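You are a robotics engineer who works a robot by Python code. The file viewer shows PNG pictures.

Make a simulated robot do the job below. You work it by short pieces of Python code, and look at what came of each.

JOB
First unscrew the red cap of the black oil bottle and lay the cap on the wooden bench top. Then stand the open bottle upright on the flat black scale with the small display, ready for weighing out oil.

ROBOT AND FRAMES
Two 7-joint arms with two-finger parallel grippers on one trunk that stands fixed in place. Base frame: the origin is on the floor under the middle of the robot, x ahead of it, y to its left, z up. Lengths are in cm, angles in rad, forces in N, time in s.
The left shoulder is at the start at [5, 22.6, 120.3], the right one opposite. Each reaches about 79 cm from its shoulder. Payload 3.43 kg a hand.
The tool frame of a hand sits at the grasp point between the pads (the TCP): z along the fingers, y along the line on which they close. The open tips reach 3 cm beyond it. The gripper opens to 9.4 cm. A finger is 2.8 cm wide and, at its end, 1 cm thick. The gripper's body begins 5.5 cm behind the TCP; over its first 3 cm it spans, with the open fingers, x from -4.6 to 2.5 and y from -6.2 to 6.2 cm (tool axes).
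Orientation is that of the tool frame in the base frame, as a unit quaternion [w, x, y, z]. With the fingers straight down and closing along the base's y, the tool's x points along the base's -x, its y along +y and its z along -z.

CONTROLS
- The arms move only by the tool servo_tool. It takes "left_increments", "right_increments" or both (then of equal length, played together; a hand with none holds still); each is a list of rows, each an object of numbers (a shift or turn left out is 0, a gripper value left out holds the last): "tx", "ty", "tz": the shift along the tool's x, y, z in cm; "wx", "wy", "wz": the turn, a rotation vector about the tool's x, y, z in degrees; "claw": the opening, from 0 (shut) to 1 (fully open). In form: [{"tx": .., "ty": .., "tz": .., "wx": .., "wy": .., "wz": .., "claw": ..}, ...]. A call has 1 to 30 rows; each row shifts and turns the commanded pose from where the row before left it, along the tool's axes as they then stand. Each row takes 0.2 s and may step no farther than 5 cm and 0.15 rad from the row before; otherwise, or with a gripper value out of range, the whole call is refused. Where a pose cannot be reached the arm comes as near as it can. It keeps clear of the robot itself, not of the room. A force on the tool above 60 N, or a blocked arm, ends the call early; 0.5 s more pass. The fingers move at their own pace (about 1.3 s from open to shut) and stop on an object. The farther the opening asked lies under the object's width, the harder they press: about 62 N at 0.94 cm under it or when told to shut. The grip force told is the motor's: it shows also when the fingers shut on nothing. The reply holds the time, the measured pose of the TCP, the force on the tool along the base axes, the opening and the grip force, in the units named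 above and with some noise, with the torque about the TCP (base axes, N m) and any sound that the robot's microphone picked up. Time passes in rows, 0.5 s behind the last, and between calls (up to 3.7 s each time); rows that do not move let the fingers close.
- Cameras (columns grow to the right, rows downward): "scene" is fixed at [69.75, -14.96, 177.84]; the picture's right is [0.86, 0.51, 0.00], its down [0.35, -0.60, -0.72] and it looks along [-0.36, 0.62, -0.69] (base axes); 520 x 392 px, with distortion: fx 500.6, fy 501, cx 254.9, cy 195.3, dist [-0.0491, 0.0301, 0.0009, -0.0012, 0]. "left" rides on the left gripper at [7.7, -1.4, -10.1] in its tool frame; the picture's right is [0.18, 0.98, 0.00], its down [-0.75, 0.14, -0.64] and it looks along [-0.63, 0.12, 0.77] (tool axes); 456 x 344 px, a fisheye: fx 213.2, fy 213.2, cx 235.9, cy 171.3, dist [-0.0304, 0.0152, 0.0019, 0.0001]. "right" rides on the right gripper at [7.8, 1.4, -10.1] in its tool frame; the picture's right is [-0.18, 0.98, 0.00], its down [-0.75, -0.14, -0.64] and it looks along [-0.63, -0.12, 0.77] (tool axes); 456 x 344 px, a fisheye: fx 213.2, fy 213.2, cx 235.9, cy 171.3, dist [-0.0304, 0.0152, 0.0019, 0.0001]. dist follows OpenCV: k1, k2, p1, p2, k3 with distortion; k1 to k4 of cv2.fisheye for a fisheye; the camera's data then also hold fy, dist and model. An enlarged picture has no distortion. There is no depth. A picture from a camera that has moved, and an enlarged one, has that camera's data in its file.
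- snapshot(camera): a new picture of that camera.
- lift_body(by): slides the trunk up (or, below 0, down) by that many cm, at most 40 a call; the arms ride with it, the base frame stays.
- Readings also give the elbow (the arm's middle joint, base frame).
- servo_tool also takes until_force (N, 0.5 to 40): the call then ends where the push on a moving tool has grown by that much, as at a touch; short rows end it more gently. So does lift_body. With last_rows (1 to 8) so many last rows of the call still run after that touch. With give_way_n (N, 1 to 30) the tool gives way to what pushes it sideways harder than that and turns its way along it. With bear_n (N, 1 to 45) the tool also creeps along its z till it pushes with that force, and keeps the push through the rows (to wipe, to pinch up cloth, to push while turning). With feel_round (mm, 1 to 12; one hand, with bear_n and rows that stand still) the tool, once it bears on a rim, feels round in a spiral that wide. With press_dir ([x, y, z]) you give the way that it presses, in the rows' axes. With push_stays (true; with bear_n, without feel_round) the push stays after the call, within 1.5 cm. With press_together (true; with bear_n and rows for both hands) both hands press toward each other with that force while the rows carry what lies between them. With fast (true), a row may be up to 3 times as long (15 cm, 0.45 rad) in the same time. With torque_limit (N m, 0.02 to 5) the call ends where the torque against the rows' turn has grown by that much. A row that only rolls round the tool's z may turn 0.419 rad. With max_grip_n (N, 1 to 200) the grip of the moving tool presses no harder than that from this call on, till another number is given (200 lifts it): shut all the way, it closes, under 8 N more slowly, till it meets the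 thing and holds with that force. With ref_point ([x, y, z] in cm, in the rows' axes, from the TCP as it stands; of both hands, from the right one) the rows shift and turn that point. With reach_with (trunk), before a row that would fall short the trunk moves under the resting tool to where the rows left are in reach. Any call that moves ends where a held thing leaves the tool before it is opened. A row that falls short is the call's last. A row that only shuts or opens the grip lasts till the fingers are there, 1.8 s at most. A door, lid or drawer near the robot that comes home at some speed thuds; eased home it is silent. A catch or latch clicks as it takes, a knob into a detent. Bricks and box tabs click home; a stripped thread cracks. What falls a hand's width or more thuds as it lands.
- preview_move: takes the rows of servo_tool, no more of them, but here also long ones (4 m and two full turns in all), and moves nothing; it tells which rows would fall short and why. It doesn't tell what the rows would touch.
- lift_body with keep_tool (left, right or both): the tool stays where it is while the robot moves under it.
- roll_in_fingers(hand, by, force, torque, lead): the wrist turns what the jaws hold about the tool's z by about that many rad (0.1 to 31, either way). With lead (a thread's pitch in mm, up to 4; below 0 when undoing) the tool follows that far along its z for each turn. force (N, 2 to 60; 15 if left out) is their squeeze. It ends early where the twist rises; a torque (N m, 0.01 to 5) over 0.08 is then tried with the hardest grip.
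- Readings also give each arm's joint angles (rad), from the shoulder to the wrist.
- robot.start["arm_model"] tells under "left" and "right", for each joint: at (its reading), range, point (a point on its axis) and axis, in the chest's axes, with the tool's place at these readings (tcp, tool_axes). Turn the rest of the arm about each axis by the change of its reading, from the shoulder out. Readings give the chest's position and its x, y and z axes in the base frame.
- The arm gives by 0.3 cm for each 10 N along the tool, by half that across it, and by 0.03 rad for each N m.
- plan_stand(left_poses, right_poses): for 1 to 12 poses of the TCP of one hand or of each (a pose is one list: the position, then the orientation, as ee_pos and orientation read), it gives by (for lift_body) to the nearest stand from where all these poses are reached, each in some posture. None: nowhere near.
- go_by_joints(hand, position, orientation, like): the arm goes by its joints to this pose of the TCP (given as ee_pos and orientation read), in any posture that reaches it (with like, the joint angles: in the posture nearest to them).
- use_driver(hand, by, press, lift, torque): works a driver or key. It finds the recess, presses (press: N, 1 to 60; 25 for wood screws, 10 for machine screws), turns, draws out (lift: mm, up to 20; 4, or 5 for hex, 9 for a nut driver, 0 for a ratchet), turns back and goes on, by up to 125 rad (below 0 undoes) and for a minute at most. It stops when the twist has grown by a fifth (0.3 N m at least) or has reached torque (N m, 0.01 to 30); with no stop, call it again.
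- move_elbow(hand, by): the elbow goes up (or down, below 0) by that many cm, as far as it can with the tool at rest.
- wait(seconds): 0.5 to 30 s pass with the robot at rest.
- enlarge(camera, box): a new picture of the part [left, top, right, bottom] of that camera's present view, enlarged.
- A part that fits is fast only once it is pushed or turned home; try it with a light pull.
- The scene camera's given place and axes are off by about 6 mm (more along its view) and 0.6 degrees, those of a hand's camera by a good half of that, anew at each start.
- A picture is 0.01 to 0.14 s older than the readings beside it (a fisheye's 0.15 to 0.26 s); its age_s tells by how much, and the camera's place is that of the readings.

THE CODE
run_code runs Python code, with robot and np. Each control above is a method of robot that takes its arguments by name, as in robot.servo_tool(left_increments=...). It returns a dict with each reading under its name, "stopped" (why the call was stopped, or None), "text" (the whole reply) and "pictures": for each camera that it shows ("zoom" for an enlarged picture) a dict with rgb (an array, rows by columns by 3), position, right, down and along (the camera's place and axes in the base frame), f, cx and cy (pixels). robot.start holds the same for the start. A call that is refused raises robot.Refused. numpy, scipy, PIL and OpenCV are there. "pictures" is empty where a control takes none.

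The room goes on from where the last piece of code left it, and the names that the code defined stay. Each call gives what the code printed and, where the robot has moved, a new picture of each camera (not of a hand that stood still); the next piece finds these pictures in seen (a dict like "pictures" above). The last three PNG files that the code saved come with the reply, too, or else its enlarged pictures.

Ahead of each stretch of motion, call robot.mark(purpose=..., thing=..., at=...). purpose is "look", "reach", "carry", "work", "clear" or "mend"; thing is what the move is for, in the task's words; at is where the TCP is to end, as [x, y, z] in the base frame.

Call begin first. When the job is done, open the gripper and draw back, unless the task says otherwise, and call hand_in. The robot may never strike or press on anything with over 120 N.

Request:
begin()

```text
The code runs in /workdir/runs/start0.
time: 0.0
left_ee_pos: [31.98, 49.36, 126.94]
left_orientation: [0.001, 0.0, 1.0, 0.0]
left_ft_force: [-0.5, 0.2, -0.3]
left_moment: [0.04, 0.01, 0.0]
left_finger_gap: 9.39
left_grasp_force: 0.1
left_joint angles: [2.012, -0.065, 1.187, 1.531, 1.112, 1.962, 1.497]
left_elbow: [32.18, 22.33, 133.88]
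right_ee_pos: [34.41, 3.61, 130.85]
right_orientation: [0.0, -0.001, 1.0, 0.0]
right_ft_force: [-0.5, -0.7, 0.1]
right_moment: [-0.01, 0.01, -0.02]
right_finger_gap: 9.43
right_grasp_force: 0.0
right_joint angles: [2.271, 0.096, -1.449, 1.346, 2.236, -1.869, 1.398]
right_elbow: [28.49, -23.39, 139.91]
trunk travel left (down, up): [-23.1, 3.6]
chest position: [0.02, -0.03, 120.34]
chest axes: [[1.0, -0.0002, 0.0], [0.0002, 1.0, 0.0], [0.0, 0.0, 1.0]]
at 0 s; pictures: scene, right, left
```

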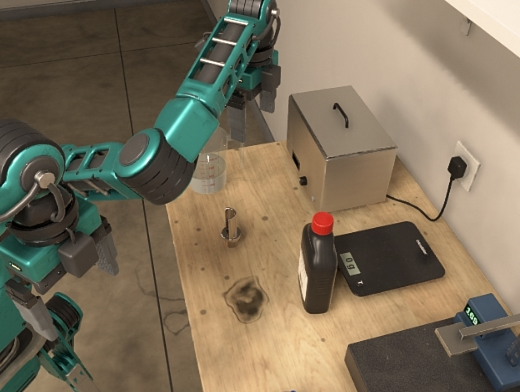

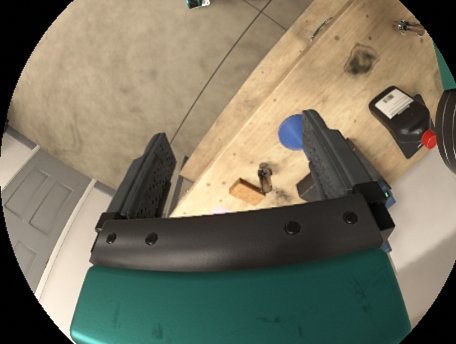

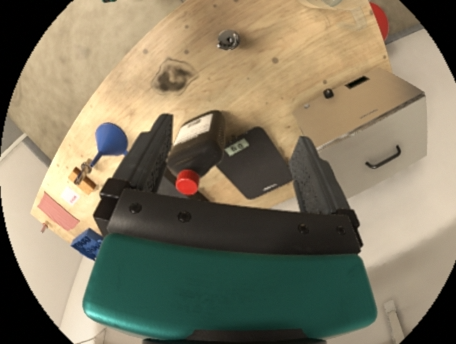

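```python
import json
from PIL import Image
s=robot.start
print(s.keys())
for c,p in s['pictures'].items():
    print(c,{k:(v if k!='rgb' else v.shape) for k,v in p.items()})
print(json.dumps(s['arm_model'],default=str))
def up(p,name,k=2.5):
    im=Image.fromarray(p['rgb']); im=im.resize((int(im.width*k),int(im.height*k)),Image.LANCZOS); im.save(name)
for c in ['scene','left','right']: up(s['pictures'][c],c+'.png')
```

```text
dict_keys(['stopped', 'text', 'time', 'left_ee_pos', 'left_orientation', 'left_ft_force', 'left_moment', 'left_finger_gap', 'left_grasp_force', 'left_joint angles', 'left_elbow', 'right_ee_pos', 'right_orientation', 'right_ft_force', 'right_moment', 'right_finger_gap', 'right_grasp_force', 'right_joint angles', 'right_elbow', 'trunk travel left (down, up)', 'chest position', 'chest axes', 'pictures', 'arm_model'])
scene {'position': array([ 69.75, -14.96, 177.84]), 'right': array([0.8617, 0.5074, 0.    ]), 'down': array([ 0.3525, -0.5986, -0.7193]), 'along': array([-0.365 ,  0.6198, -0.6947]), 'f': 500.6, 'cx': 254.9, 'cy': 195.3, 'fy': 501.0, 'dist': array([-0.0491,  0.0301,  0.0009, -0.0012,  0.    ]), 'model': 'radial', 'age_s': 0.098, 'rgb': (392, 520, 3)}
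right {'position': array([ 26.71,   5.03, 141.16]), 'right': array([1.855e-01, 9.826e-01, 4.000e-04]), 'down': array([ 0.7528, -0.1425,  0.6427]), 'along': array([ 0.6315, -0.119 , -0.7661]), 'f': 213.2, 'cx': 235.9, 'cy': 171.3, 'fy': 213.2, 'dist': array([-0.0304,  0.0152,  0.0019,  0.0001]), 'model': 'fisheye', 'age_s': 0.215, 'rgb': (344, 456, 3)}
left {'position': array([ 24.42,  47.72, 136.92]), 'right': array([-0.1836,  0.983 , -0.0012]), 'down': array([0.7526, 0.1413, 0.6432]), 'along': array([ 0.6325,  0.1171, -0.7657]), 'f': 213.2, 'cx': 235.9, 'cy': 171.3, 'fy': 213.2, 'dist': array([-0.0304,  0.0152,  0.0019,  0.0001]), 'model': 'fisheye', 'age_s': 0.241, 'rgb': (344, 456, 3)}
{"left": {"at": [2.01149, -0.06493, 1.18735, 1.53013, 1.11247, 1.96175, 1.49732], "range": [[-1.15192, 2.96706], [-0.40143, 2.56563], [-2.56563, 2.56563], [0.03491, 2.51327], [-2.86234, 2.86234], [-2.00713, 2.00713], [-3.00197, 3.00197]], "point": [[5.0, 16.12, 0.0], [5.0, 22.56, 0.0], [13.23, 21.97, 3.88], [32.21, 22.44, 13.66], [33.38, 30.91, 18.07], [32.01, 49.34, 25.69], [32.02, 49.34, 20.19]], "axis": [[0.0, -1.0, 0.0], [-0.4266, 0.0, 0.9044], [-0.9025, 0.065, -0.4257], [-0.4176, -0.3734, 0.8284], [0.0684, -0.922, -0.3811], [-0.9973, -0.0733, -0.0017], [-0.0017, -0.0001, 1.0]], "slides": [false, false, false, false, false, false, false], "tcp": [32.04, 49.34, 6.69], "tool_axes": [[-1.0, 0.0001, -0.0017], [0.0001, 1.0, 0.0001], [0.0017, 0.0001, -1.0]]}, "right": {"at": [2.2698, 0.09617, -1.44827, 1.3453, 2.23559, -1.8689, 1.39783], "range": [[-1.15192, 2.96706], [-0.40143, 2.56563], [-2.56563, 2.56563], [0.03491, 2.51327], [-2.86234, 2.86234], [-2.00713, 2.00713], [-3.00197, 3.00197]], "point": [[5.0, -16.12, 0.0], [5.0, -22.56, 0.0], [11.94, -23.44, 5.84], [28.14, -23.5, 19.77], [31.17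, -15.27, 23.72], [34.47, 3.55, 29.6], [34.47, 3.55, 24.1]], "axis": [[0.0, -1.0, 0.0], [0.6435, 0.0, -0.7655], [0.7619, -0.096, 0.6405], [-0.6477, -0.1216, 0.7522], [0.1648, 0.9414, 0.2941], [0.985, -0.1725, 0.0001], [0.0002, 0.0005, -1.0]], "slides": [false, false, false, false, false, false, false], "tcp": [34.47, 3.56, 10.6], "tool_axes": [[-1.0, 0.0003, -0.0002], [0.0003, 1.0, 0.0005], [0.0002, 0.0005, -1.0]]}}
at 0 s; pictures: scene.png, left.png, right.png
```

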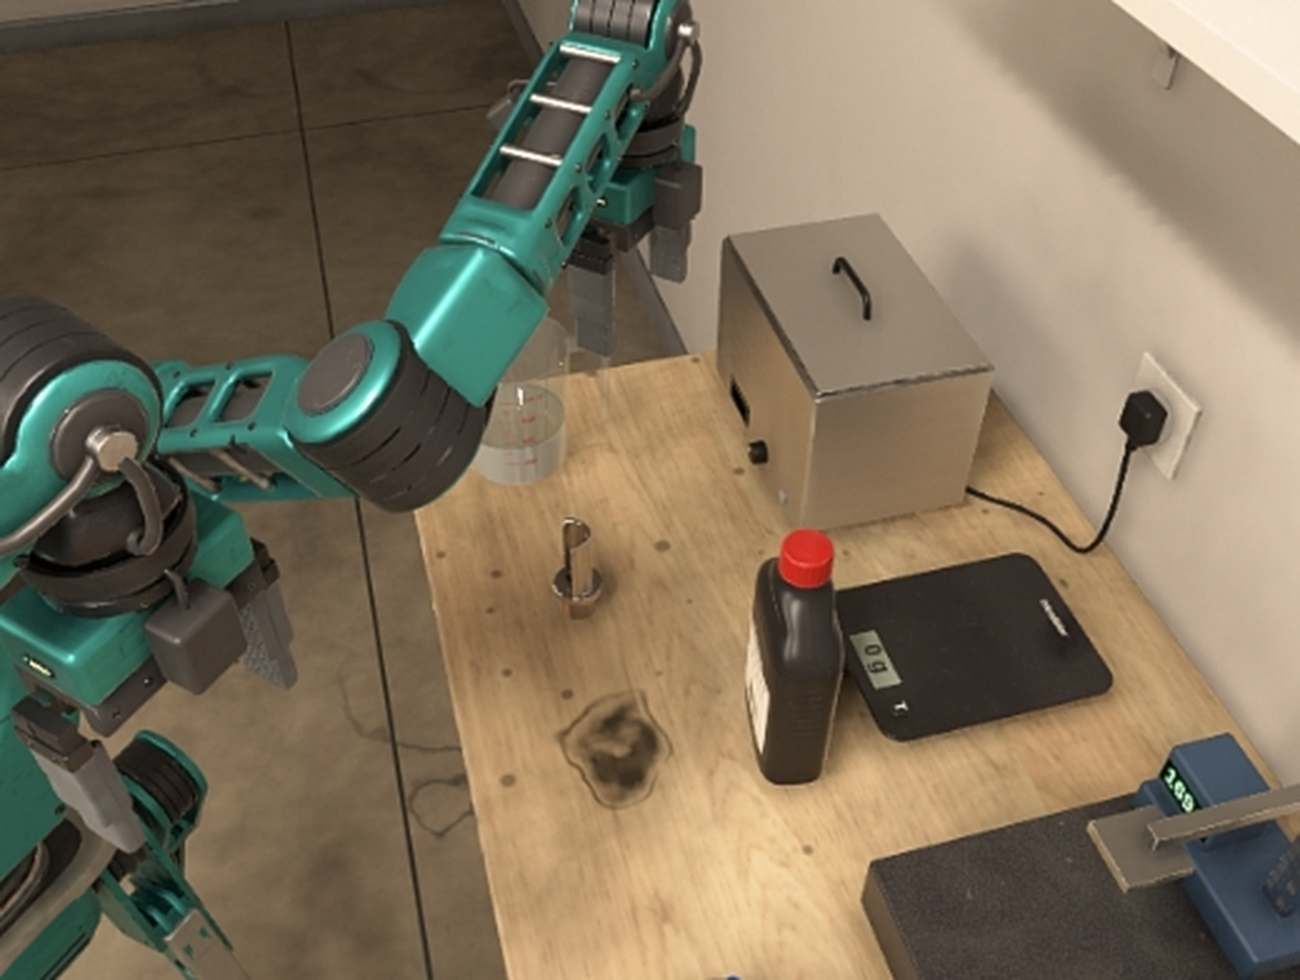

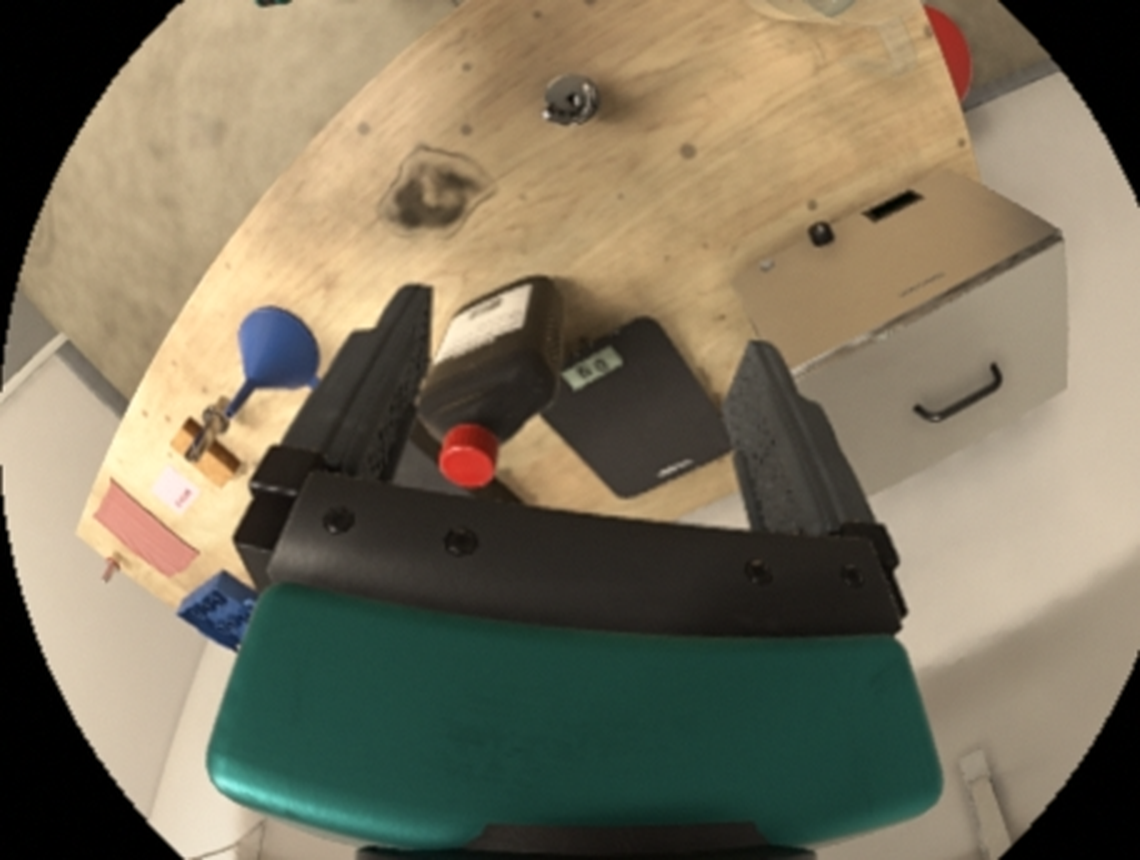

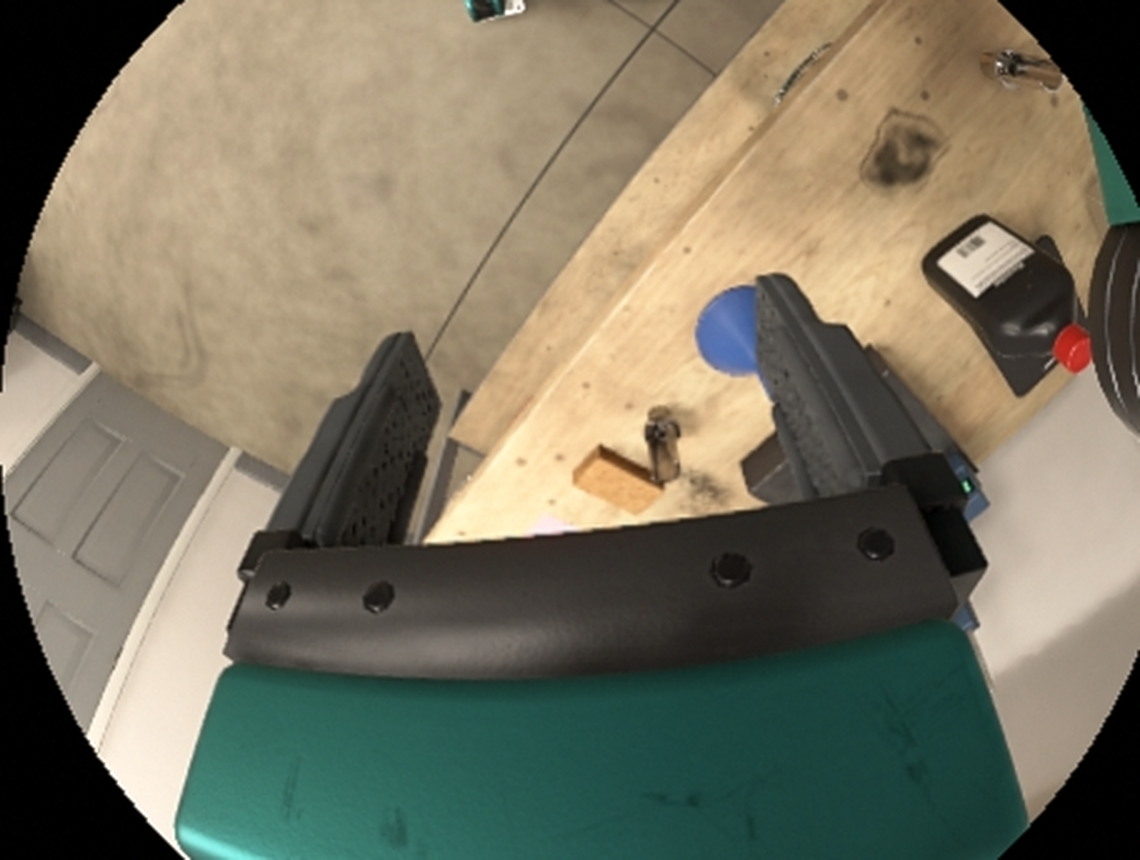

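```python
Z={}
def zoom(name,cam,box,k=2):
    r=robot.enlarge(camera=cam,box=box)
    p=r['pictures']['zoom']; Z[name]=p
    print(name,{k_:(v if k_!='rgb' else v.shape) for k_,v in p.items()})
    up(p,name+'.png',k)
    return p
zoom('sb','scene',[270,195,390,325])
zoom('lb','left',[145,95,255,205])
zoom('rb','right',[355,70,455,170])
```

```text
sb {'position': array([ 69.75, -14.96, 177.84]), 'right': array([0.8617, 0.5074, 0.    ]), 'down': array([ 0.3525, -0.5986, -0.7193]), 'along': array([-0.365 ,  0.6198, -0.6947]), 'f': 1499.7, 'cx': 33.4, 'cy': 0.9, 'age_s': 0.098, 'rgb': (392, 520, 3)}
lb {'position': array([ 24.42,  47.72, 136.92]), 'right': array([-0.1836,  0.983 , -0.0012]), 'down': array([0.7526, 0.1413, 0.6432]), 'along': array([ 0.6325,  0.1171, -0.7657]), 'f': 792.2, 'cx': 381.1, 'cy': 320.1, 'age_s': 0.241, 'rgb': (456, 456, 3)}
rb {'position': array([ 26.71,   5.03, 141.16]), 'right': array([1.855e-01, 9.826e-01, 4.000e-04]), 'down': array([ 0.7528, -0.1425,  0.6427]), 'along': array([ 0.6315, -0.119 , -0.7661]), 'f': 213.3, 'cx': -1.6, 'cy': 457.3, 'age_s': 0.215, 'rgb': (456, 456, 3)}
at 0 s; pictures: sb.png, lb.png, rb.png
```

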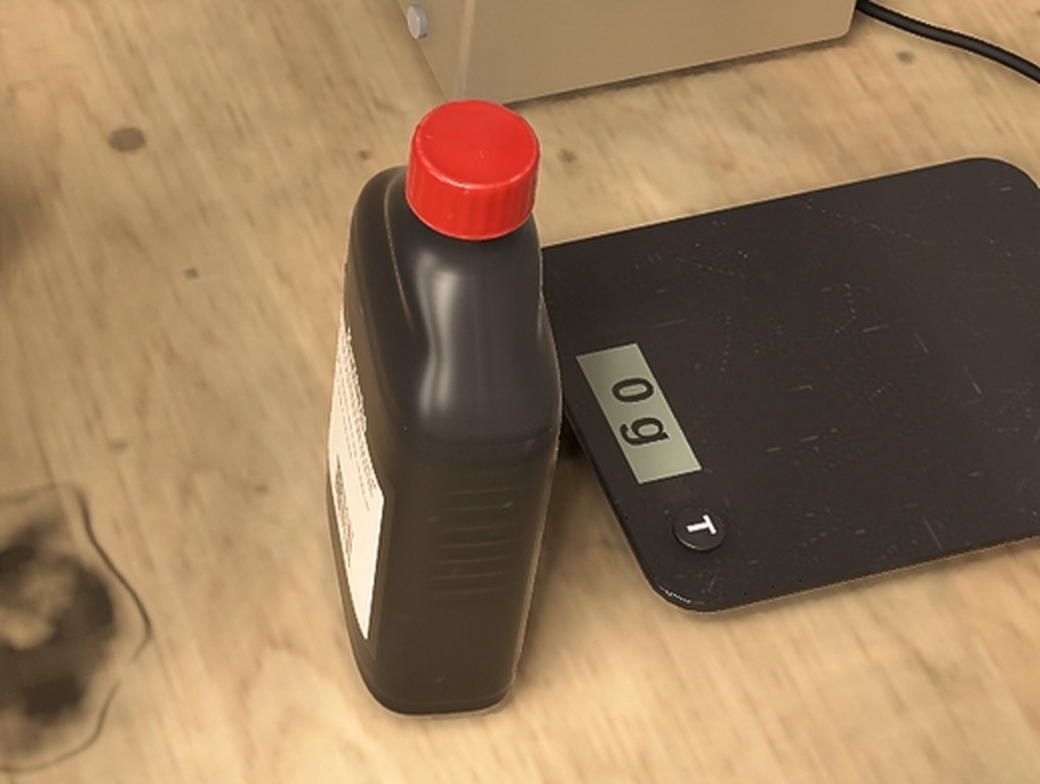

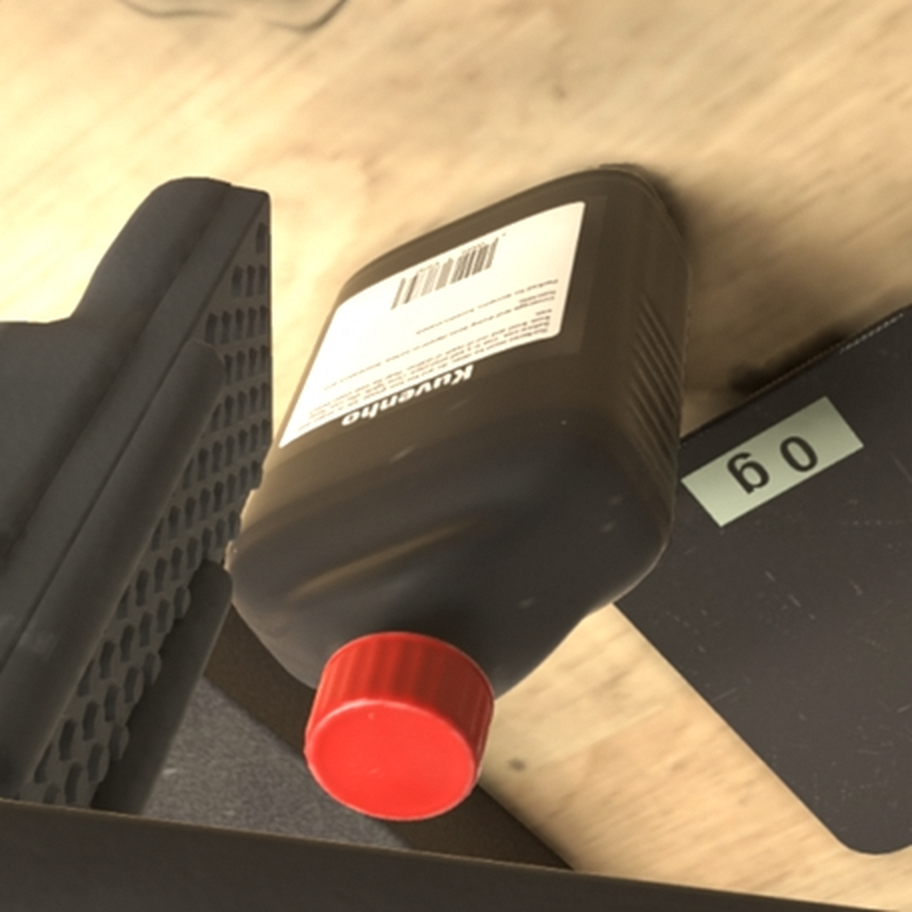

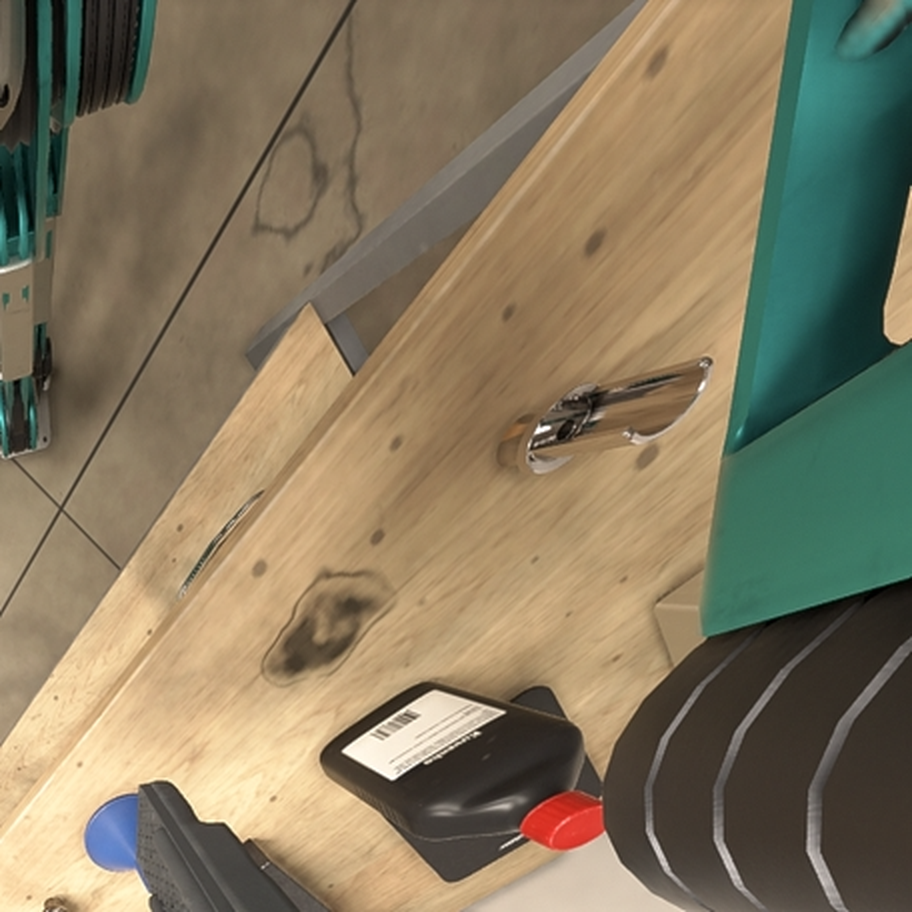

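```python
import cv2
from scipy.spatial.transform import Rotation as Rot
np.set_printoptions(precision=2,suppress=True)
def ray(p,u,v):
    fy=p.get('fy',p['f'])
    K=np.array([[p['f'],0,p['cx']],[0,fy,p['cy']],[0,0,1.]])
    m=p.get('model')
    pt=np.array([[[u,v]]],float)
    if m=='fisheye': x,y=cv2.fisheye.undistortPoints(pt,K,np.array(p['dist'],float))[0,0]
    elif m: x,y=cv2.undistortPoints(pt,K,np.array(p['dist'],float))[0,0]
    else: x,y=(u-p['cx'])/p['f'],(v-p['cy'])/fy
    d=x*np.array(p['right'])+y*np.array(p['down'])+np.array(p['along'])
    return np.array(p['position'],float),d/np.linalg.norm(d)
def proj(p,P):
    P=np.atleast_2d(np.array(P,float))-p['position']
    c=np.stack([P@p['right'],P@p['down'],P@p['along']],1)
    fy=p.get('fy',p['f'])
    K=np.array([[p['f'],0,p['cx']],[0,fy,p['cy']],[0,0,1.]])
    m=p.get('model')
    if m=='fisheye': return cv2.fisheye.projectPoints(c[None],np.zeros(3),np.zeros(3),K,np.array(p['dist'],float))[0][0]
    return cv2.projectPoints(c,np.zeros(3),np.zeros(3),K,np.array(p['dist'],float) if m else None)[0][:,0]
def R_(p,u,v,k): return ray(p,(u+.5)/k-.5,(v+.5)/k-.5)
def tri(*rs):
    A=np.zeros((3,3));b=np.zeros(3)
    for o,d in rs:
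        M=np.eye(3)-np.outer(d,d);A+=M;b+=M@o
    P=np.linalg.solve(A,b)
    return P,[round(float(np.linalg.norm(np.cross(P-o,d))),2) for o,d in rs]
def onz(r,z):
    o,d=r; return o+d*(z-o[2])/d[2]
S0,L0,R0=[s['pictures'][c] for c in ['scene','left','right']]
print('cap top',tri(R_(Z['sb'],476,142,2),R_(Z['lb'],391,761,2),R_(R0,1073,352,2.5)))
print('cap top',tri(R_(Z['sb'],476,142,2),R_(Z['lb'],391,761,2)))
print('knot1',tri(R_(S0,662,546,2.5),R_(L0,688,151,2.5),R_(Z['rb'],646,457,2)))
print('knot2',tri(R_(S0,567,694,2.5),R_(L0,467,130,2.5),R_(Z['rb'],377,537,2)))
print('knot3',tri(R_(S0,507,780,2.5),R_(L0,364,129,2.5),R_(Z['rb'],260,568,2)))
print('knot4',tri(R_(S0,507,673,2.5),R_(L0,467,67,2.5),R_(Z['rb'],396,443,2)))
print('knot5',tri(R_(S0,808,849,2.5),R_(Z['lb'],517,764,2)))
for n,a,b in [('d1',(577,356),(826,397)),('d2',(636,344),(863,445)),('d3',(702,471),(721,526)),('d4',(640,483),(681,480))]:
    print(n,tri(R_(Z['sb'],*a,2),R_(Z['lb'],*b,2)))
print('label top near',tri(R_(Z['sb'],383,491,2),R_(Z['lb'],280,446,2),R_(Z['rb'],393,781,2)))
print('label bot near',tri(R_(Z['sb'],366,640,2),R_(Z['lb'],338,305,2),R_(Z['rb'],341,749,2)))
print('label top far',tri(R_(Z['lb'],559,335,2),R_(Z['rb'],506,711,2)))
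print('label bot far',tri(R_(Z['lb'],584,202,2),R_(Z['rb'],434,689,2)))
zoom('ss','scene',[325,205,455,305])
zoom('ls','left',[205,115,305,205])
zoom('sc','scene',[300,200,345,245])
```

```text
cap top (array([ 49.37,  44.03, 112.53]), [0.37, 0.19, 0.46])
cap top (array([ 49.1 ,  44.21, 112.73]), [0.06, 0.06])
knot1 (array([30.32, 56.96, 91.47]), [0.34, 0.22, 0.17])
knot2 (array([31.69, 38.24, 90.65]), [0.33, 0.32, 0.15])
knot3 (array([32.09, 28.62, 90.42]), [0.32, 0.37, 0.18])
knot4 (array([25.93, 37.53, 90.64]), [0.36, 0.39, 0.27])
knot5 (array([59.32, 40.08, 95.84]), [7.79, 7.79])
d1 (array([50.44, 54.56, 92.65]), [0.07, 0.07])
d2 (array([52.05, 56.17, 92.62]), [0.04, 0.04])
d3 (array([56.28, 52.12, 92.46]), [0.05, 0.05])
d4 (array([54.61, 50.47, 92.52]), [0.04, 0.04])
label top near (array([ 49.54,  39.21, 101.58]), [0.19, 0.2, 0.31])
label bot near (array([49.52, 39.15, 93.53]), [0.12, 0.09, 0.06])
label top far (array([ 44.77,  46.28, 101.63]), [0.07, 0.07])
label bot far (array([44.77, 46.22, 93.8 ]), [0.02, 0.02])
ss {'position': array([ 69.75, -14.96, 177.84]), 'right': array([0.86, 0.51, 0.  ]), 'down': array([ 0.35, -0.6 , -0.72]), 'along': array([-0.36,  0.62, -0.69]), 'f': 1943.6, 'cx': -268.9, 'cy': -37.7, 'age_s': 0.098, 'rgb': (392, 520, 3)}
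ls {'position': array([ 24.42,  47.72, 136.92]), 'right': array([-0.18,  0.98, -0.  ]), 'down': array([0.75, 0.14, 0.64]), 'along': array([ 0.63,  0.12, -0.77]), 'f': 919.2, 'cx': 137.5, 'cy': 281.4, 'age_s': 0.241, 'rgb': (456, 456, 3)}
sc {'position': array([ 69.75, -14.96, 177.84]), 'right': array([0.86, 0.51, 0.  ]), 'down': array([ 0.35, -0.6 , -0.72]), 'along': array([-0.36,  0.62, -0.69]), 'f': 4348.7, 'cx': -328.6, 'cy': -40.8, 'age_s': 0.098, 'rgb': (392, 520, 3)}
at 0 s; pictures: ss.png, ls.png, sc.png
```

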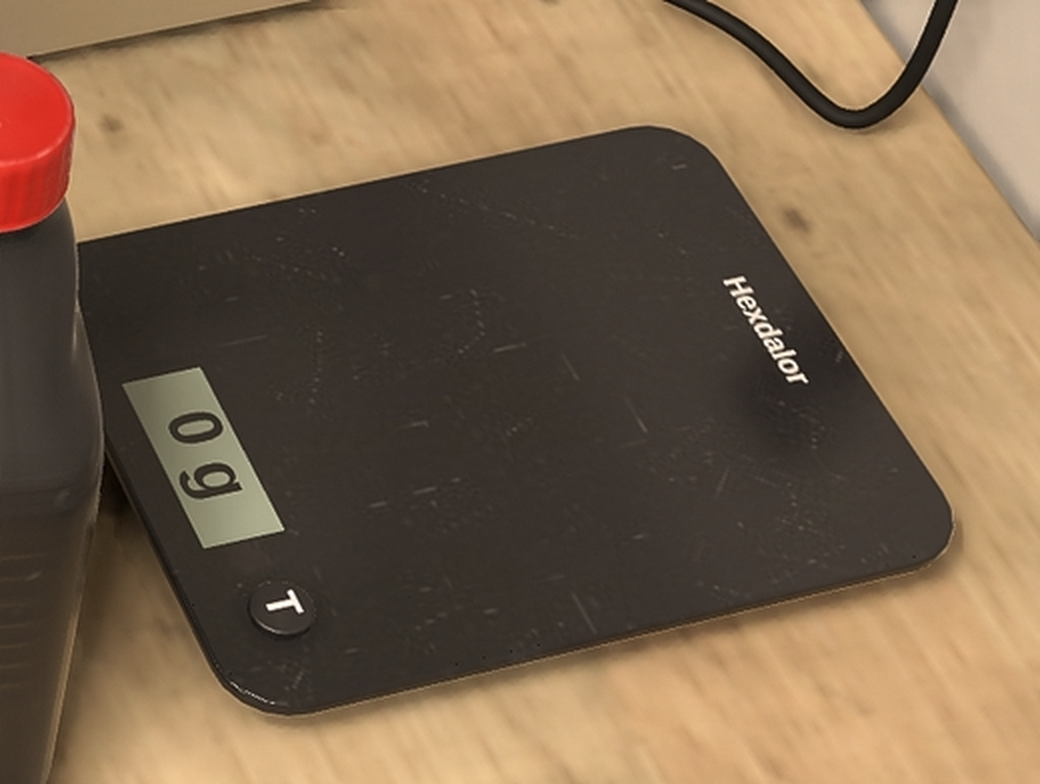

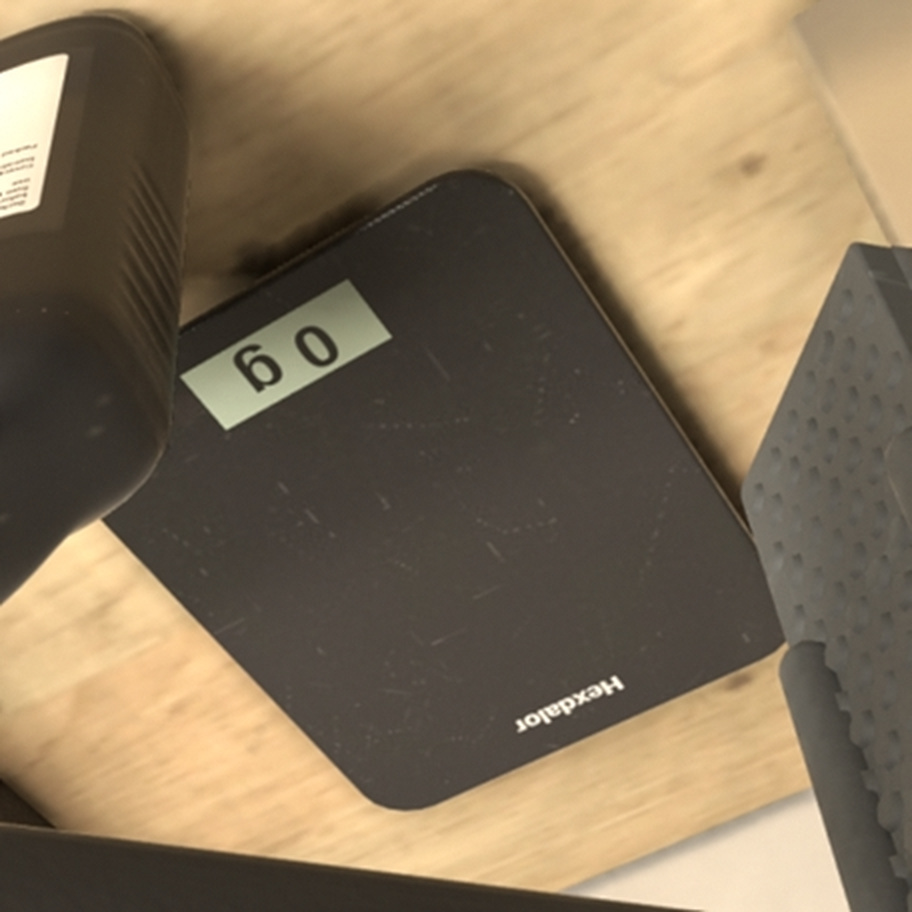

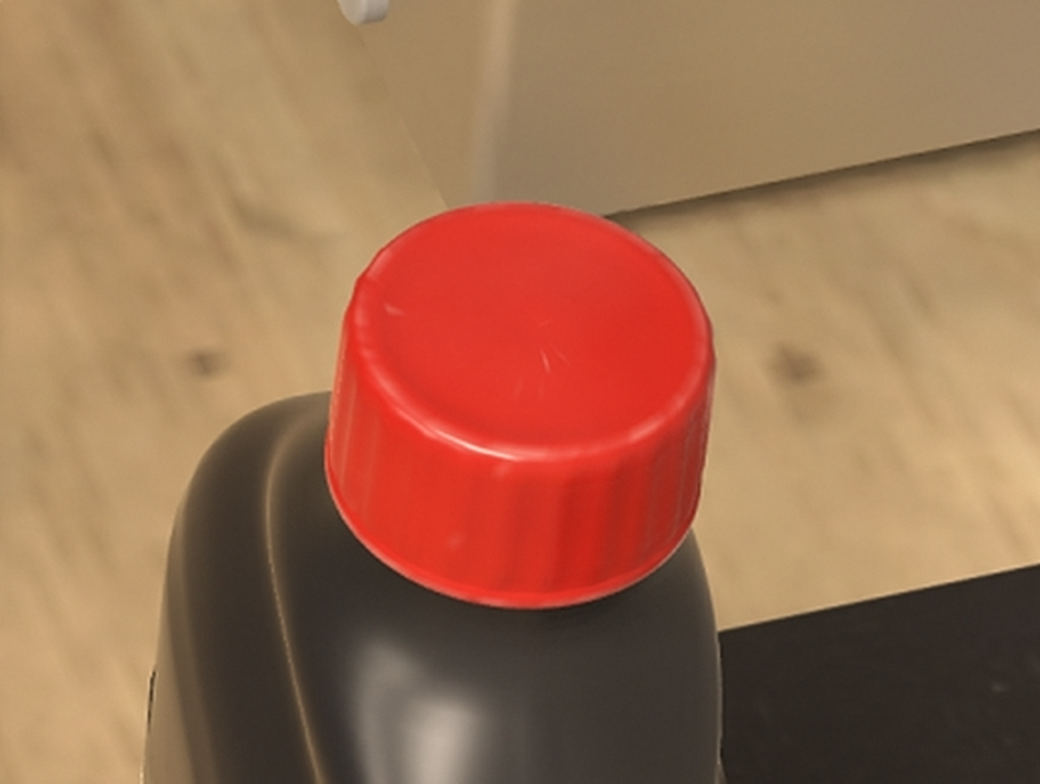

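```python
from PIL import ImageDraw
def topmap(p,z,name,x0=0,x1=100,y0=-15,y1=95,k=9):
    xs=np.arange(x1,x0,-1/k); ys=np.arange(y1,y0,-1/k)
    X,Y=np.meshgrid(xs,ys,indexing='ij')
    P=np.stack([X.ravel(),Y.ravel(),np.full(X.size,z)],1)
    uv=proj(p,P).astype(np.float32)
    uv[((P-p['position'])@p['along'])<0]=-10
    uv=uv.reshape(X.shape+(2,))
    im=Image.fromarray(cv2.remap(p['rgb'],uv[...,0],uv[...,1],cv2.INTER_CUBIC))
    d=ImageDraw.Draw(im)
    for x in range(int(np.ceil(x0/10))*10,x1+1,10):
        d.line([(0,(x1-x)*k),(im.width,(x1-x)*k)],fill=(0,255,255)); d.text((2,(x1-x)*k+1),f'x{x}',fill=(255,255,0))
    for y in range(int(np.ceil(y0/10))*10,y1+1,10):
        d.line([((y1-y)*k,0),((y1-y)*k,im.height)],fill=(0,255,255)); d.text(((y1-y)*k+2,12),f'y{y}',fill=(255,255,0))
    im.save(name)
topmap(S0,90.7,'ms.png');topmap(L0,90.7,'ml.png');topmap(R0,90.7,'mr.png')
print('box top near corner',tri(R_(S0,818,398,2.5),R_(L0,795,372,2.5)))
print('box top left corner',tri(R_(S0,725,237,2.5),R_(L0,1060,236,2.5)))
print('box bottom corner',onz(R_(S0,805,535,2.5),90.8),onz(R_(L0,733,268,2.5),90.8))
print('knob',tri(R_(S0,757,452,2.5),R_(L0,821,234,2.5)))
print('metal top',tri(R_(S0,577,530,2.5),R_(L0,562,112,2.5),R_(Z['rb'],675,400,2)))
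print('funnel tip',tri(R_(S0,735,979,2.5),R_(L0,231,413,2.5)))
```

```text
box top near corner (array([ 40.75,  65.08, 107.97]), [0.06, 0.06])
box top left corner (array([ 23.83,  79.66, 110.66]), [0.15, 0.15])
box bottom corner [41.16 65.38 90.8 ] [40.47 64.37 90.8 ]
knob (array([33.69, 69.56, 94.98]), [0.12, 0.12])
metal top (array([ 27.66,  46.45, 101.48]), [0.18, 0.53, 0.51])
funnel tip (array([ 57.48,  17.7 , 102.42]), [0.03, 0.03])
at 0 s; pictures: ms.png, ml.png, mr.png
```

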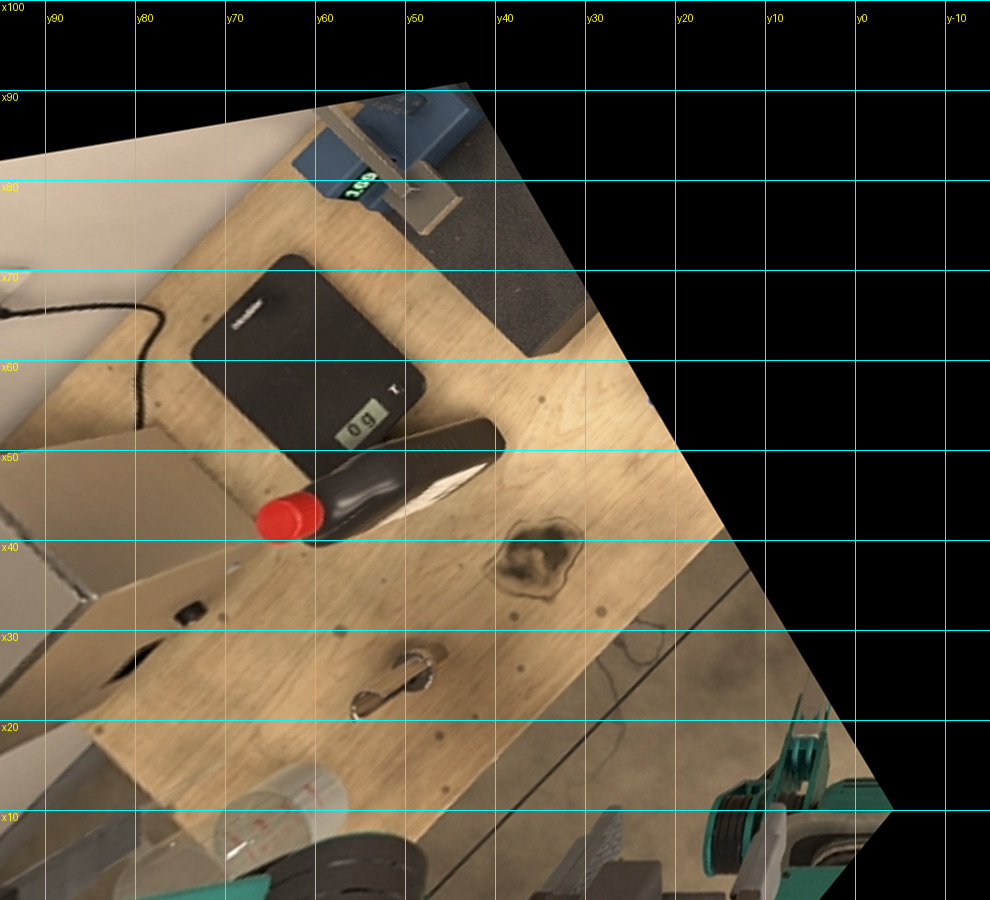

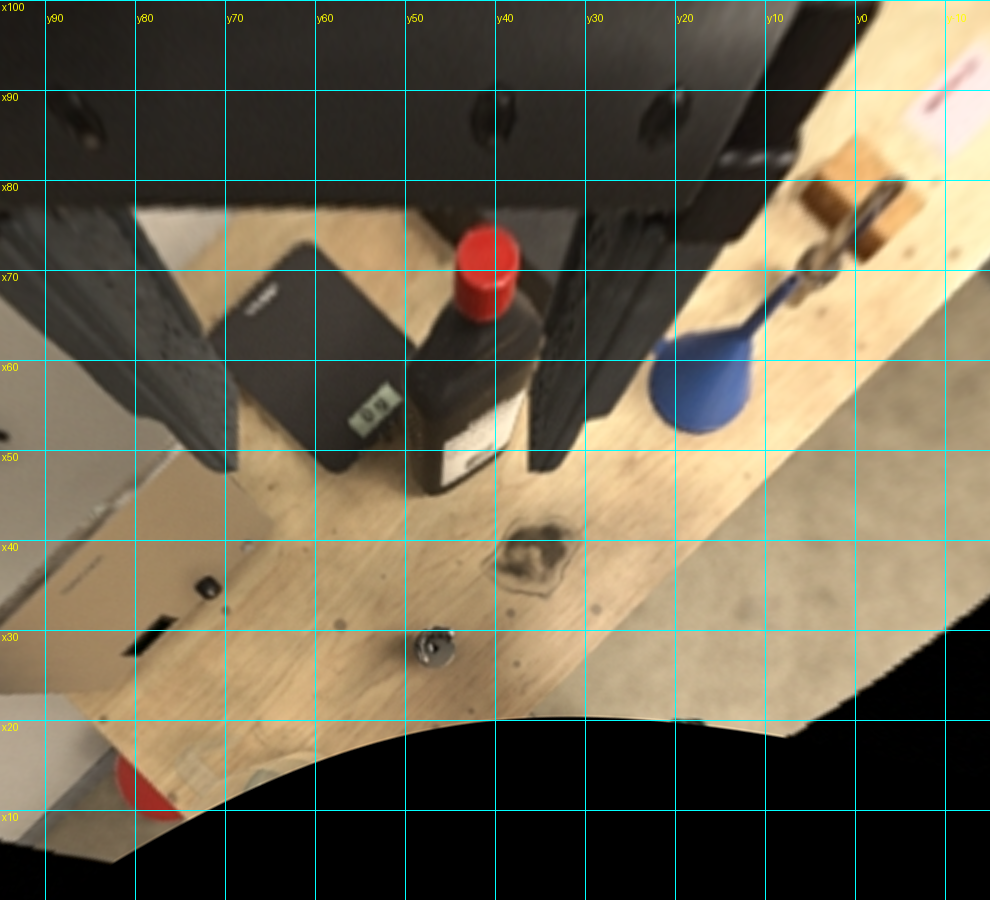

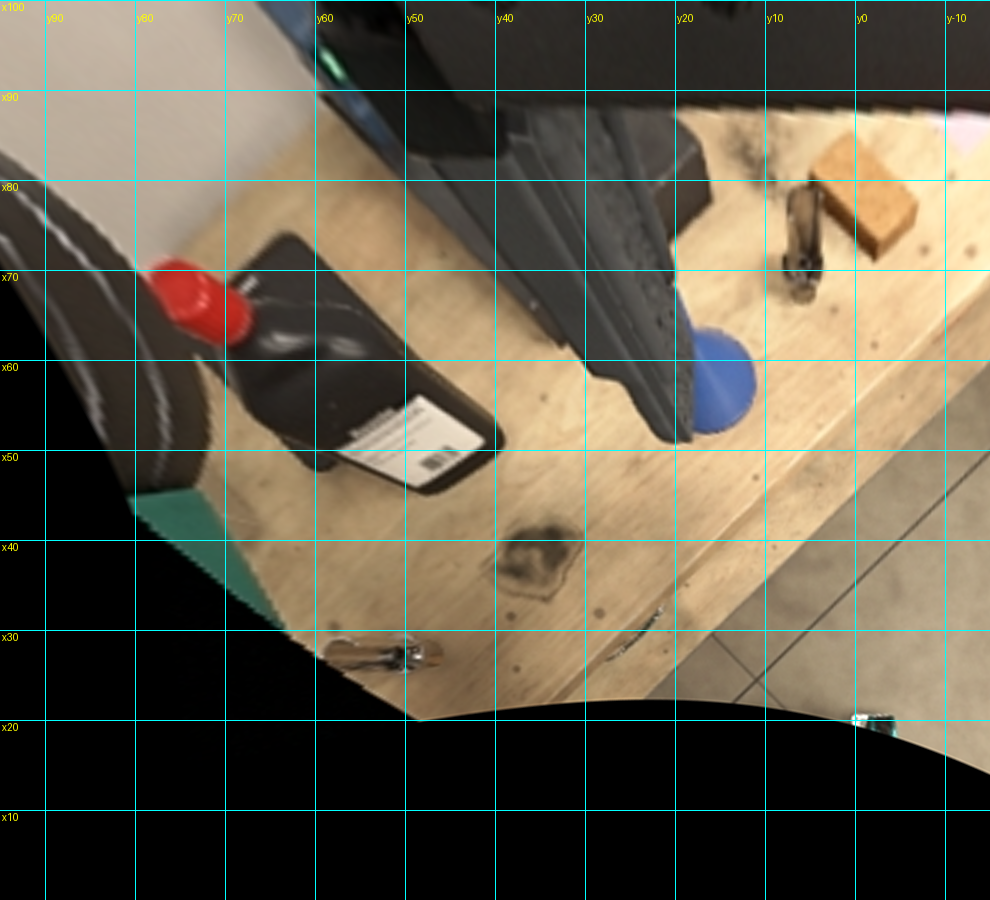

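```python
zoom('hr','scene',[0,110,170,350])
zoom('hl','scene',[180,0,320,150])
zoom('lbk','left',[260,0,400,80])
AM=s['arm_model']
def fk(h,q,chest=np.array([0,0,120.3])):
    m=AM[h]; R=np.eye(3); t=np.zeros(3); pts=[]
    for i in range(7):
        p=np.array(m['point'][i]); a=np.array(m['axis'][i]); a=a/np.linalg.norm(a)
        pts.append(R@p+t+chest)
        Ri=Rot.from_rotvec(a*(q[i]-m['at'][i])).as_matrix()
        t=t+R@(p-Ri@p); R=R@Ri
    return R@np.array(m['tcp'])+t+chest, R@np.array(m['tool_axes']).T, np.array(pts)
for h in ['left','right']: print(fk(h,s[h+'_joint angles']))
```

```text
hr {'position': array([ 69.75, -14.96, 177.84]), 'right': array([0.86, 0.51, 0.  ]), 'down': array([ 0.35, -0.6 , -0.72]), 'along': array([-0.36,  0.62, -0.69]), 'f': 808.0, 'cx': 437.2, 'cy': 139.2, 'age_s': 0.098, 'rgb': (392, 520, 3)}
hl {'position': array([ 69.75, -14.96, 177.84]), 'right': array([0.86, 0.51, 0.  ]), 'down': array([ 0.35, -0.6 , -0.72]), 'along': array([-0.36,  0.62, -0.69]), 'f': 1292.9, 'cx': 272.4, 'cy': 508.6, 'age_s': 0.098, 'rgb': (392, 520, 3)}
lbk {'position': array([ 24.42,  47.72, 136.92]), 'right': array([-0.18,  0.98, -0.  ]), 'down': array([0.75, 0.14, 0.64]), 'along': array([ 0.63,  0.12, -0.77]), 'f': 225.4, 'cx': -27.7, 'cy': 483.3, 'age_s': 0.241, 'rgb': (456, 456, 3)}
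(array([ 32.01,  49.33, 127.  ]), array([[-1., -0.,  0.],
       [-0.,  1., -0.],
       [-0., -0., -1.]]), array([[  5.  ,  16.12, 120.3 ],
       [  5.  ,  22.56, 120.3 ],
       [ 13.23,  21.97, 124.18],
       [ 32.2 ,  22.44, 133.97],
       [ 33.36,  30.91, 138.39],
       [ 31.97,  49.34, 146.  ],
       [ 31.98,  49.34, 140.5 ]]))
(array([ 34.45,   3.56, 130.9 ]), array([[-1.,  0.,  0.],
       [ 0.,  1., -0.],
       [-0., -0., -1.]]), array([[  5.  , -16.12, 120.3 ],
       [  5.  , -22.56, 120.3 ],
       [ 11.93, -23.44, 126.15],
       [ 28.12, -23.49, 140.1 ],
       [ 31.14, -15.26, 144.04],
       [ 34.43,   3.57, 149.9 ],
       [ 34.43,   3.56, 144.4 ]]))
at 0 s; pictures: hr.png, hl.png, lbk.png
```

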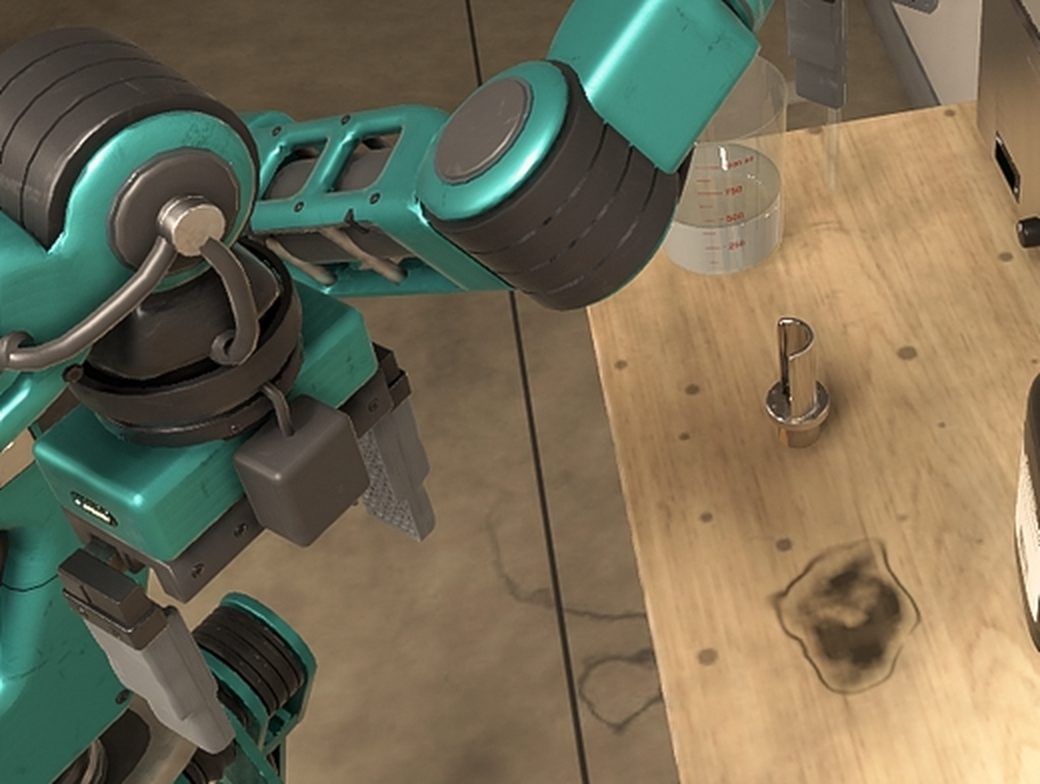

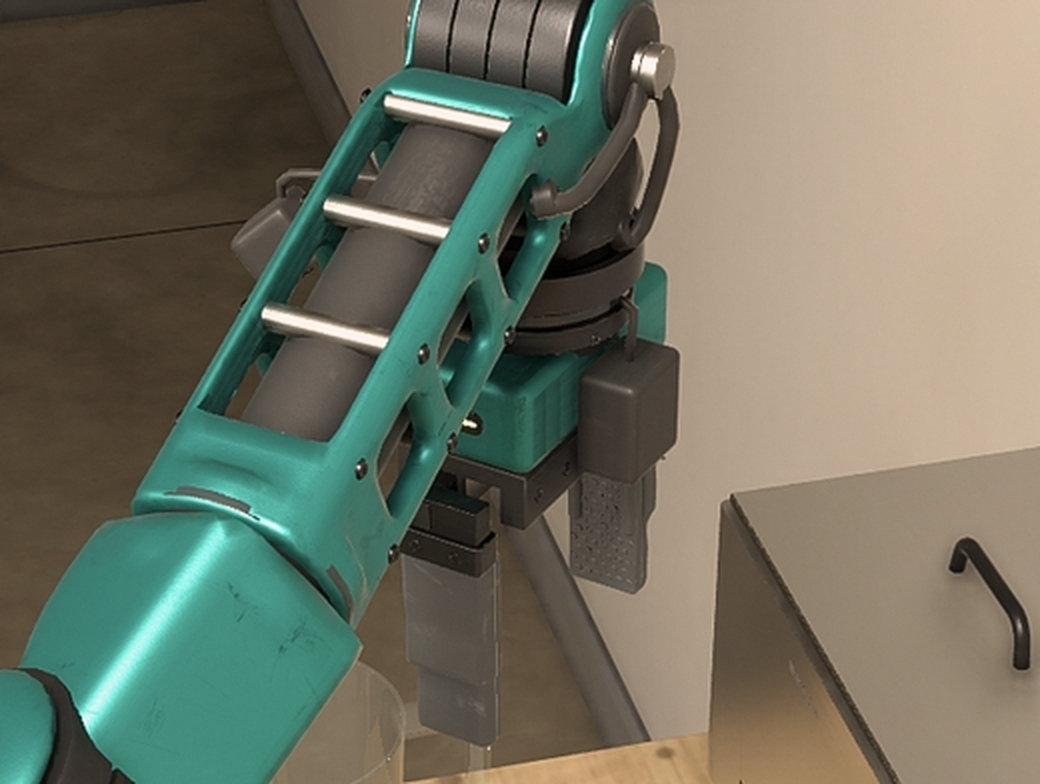

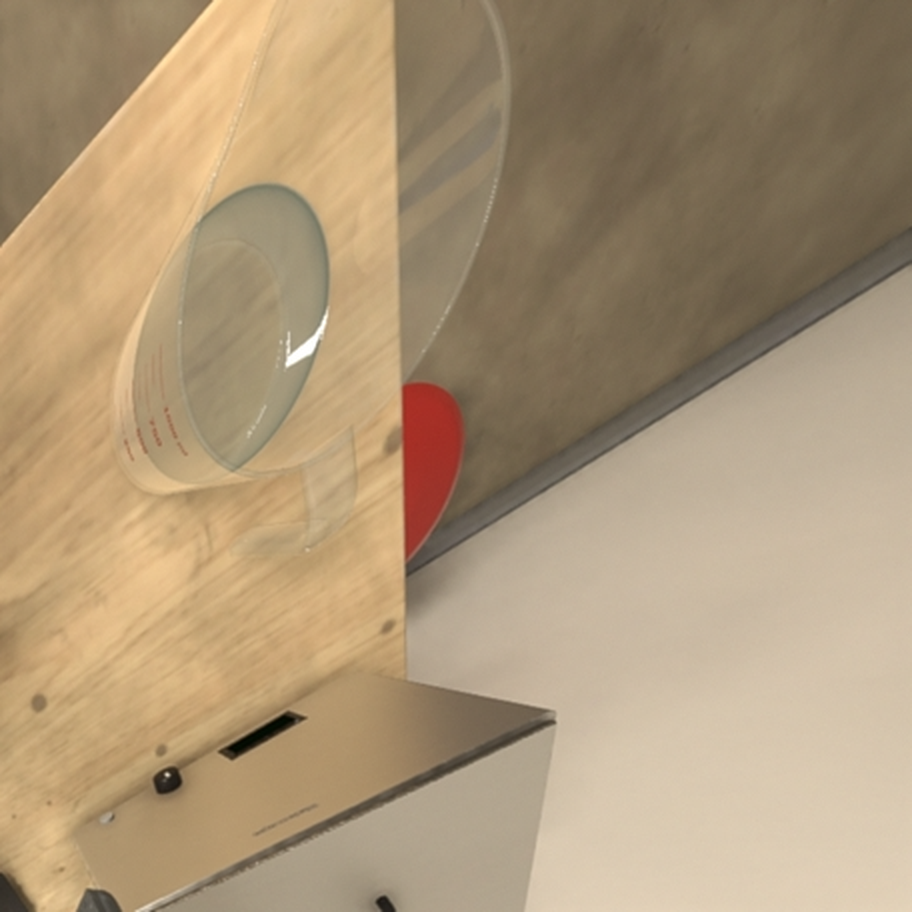

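```python
def rrect(c,ang,a,b,r,z,n=8):
    pts=[]
    for sx,sy,t0 in [(1,1,0),(-1,1,90),(-1,-1,180),(1,-1,270)]:
        for t in np.radians(np.linspace(t0,t0+90,n)):
            pts.append([sx*(a-r)+r*np.cos(t),sy*(b-r)+r*np.sin(t)])
    pts=np.array(pts+[pts[0]]); ca,sa=np.cos(np.radians(ang)),np.sin(np.radians(ang))
    xy=pts@np.array([[ca,sa],[-sa,ca]])+np.array(c[:2])
    return np.c_[xy,np.full(len(xy),z)]
def circ(c,r,z): return rrect(c,0,r,r,r,z)
def overlay(p,curves,name,k=2):
    im=Image.fromarray(p['rgb']); im=im.resize((int(im.width*k),int(im.height*k)),Image.LANCZOS); d=ImageDraw.Draw(im)
    cols=[(0,255,0),(0,255,255),(255,255,0),(255,0,255),(255,255,255),(80,120,255)]
    for i,cv in enumerate(curves):
        uv=(proj(p,cv)+.5)*k-.5
        d.line([tuple(x) for x in uv],fill=cols[i%6],width=1)
    im.save(name)
B=np.array([49.15,44.2]); ang=-56
cv=[rrect(B,ang,5.6,2.55,1.3,z) for z in (91,98,105)]+[circ(B,1.92,112.6),circ(B,1.95,110.35)]
for n in ['sb','lb','rb']: overlay(Z[n],cv,'o'+n+'.png')
```

```text
at 0 s; pictures: osb.png, olb.png, orb.png
```

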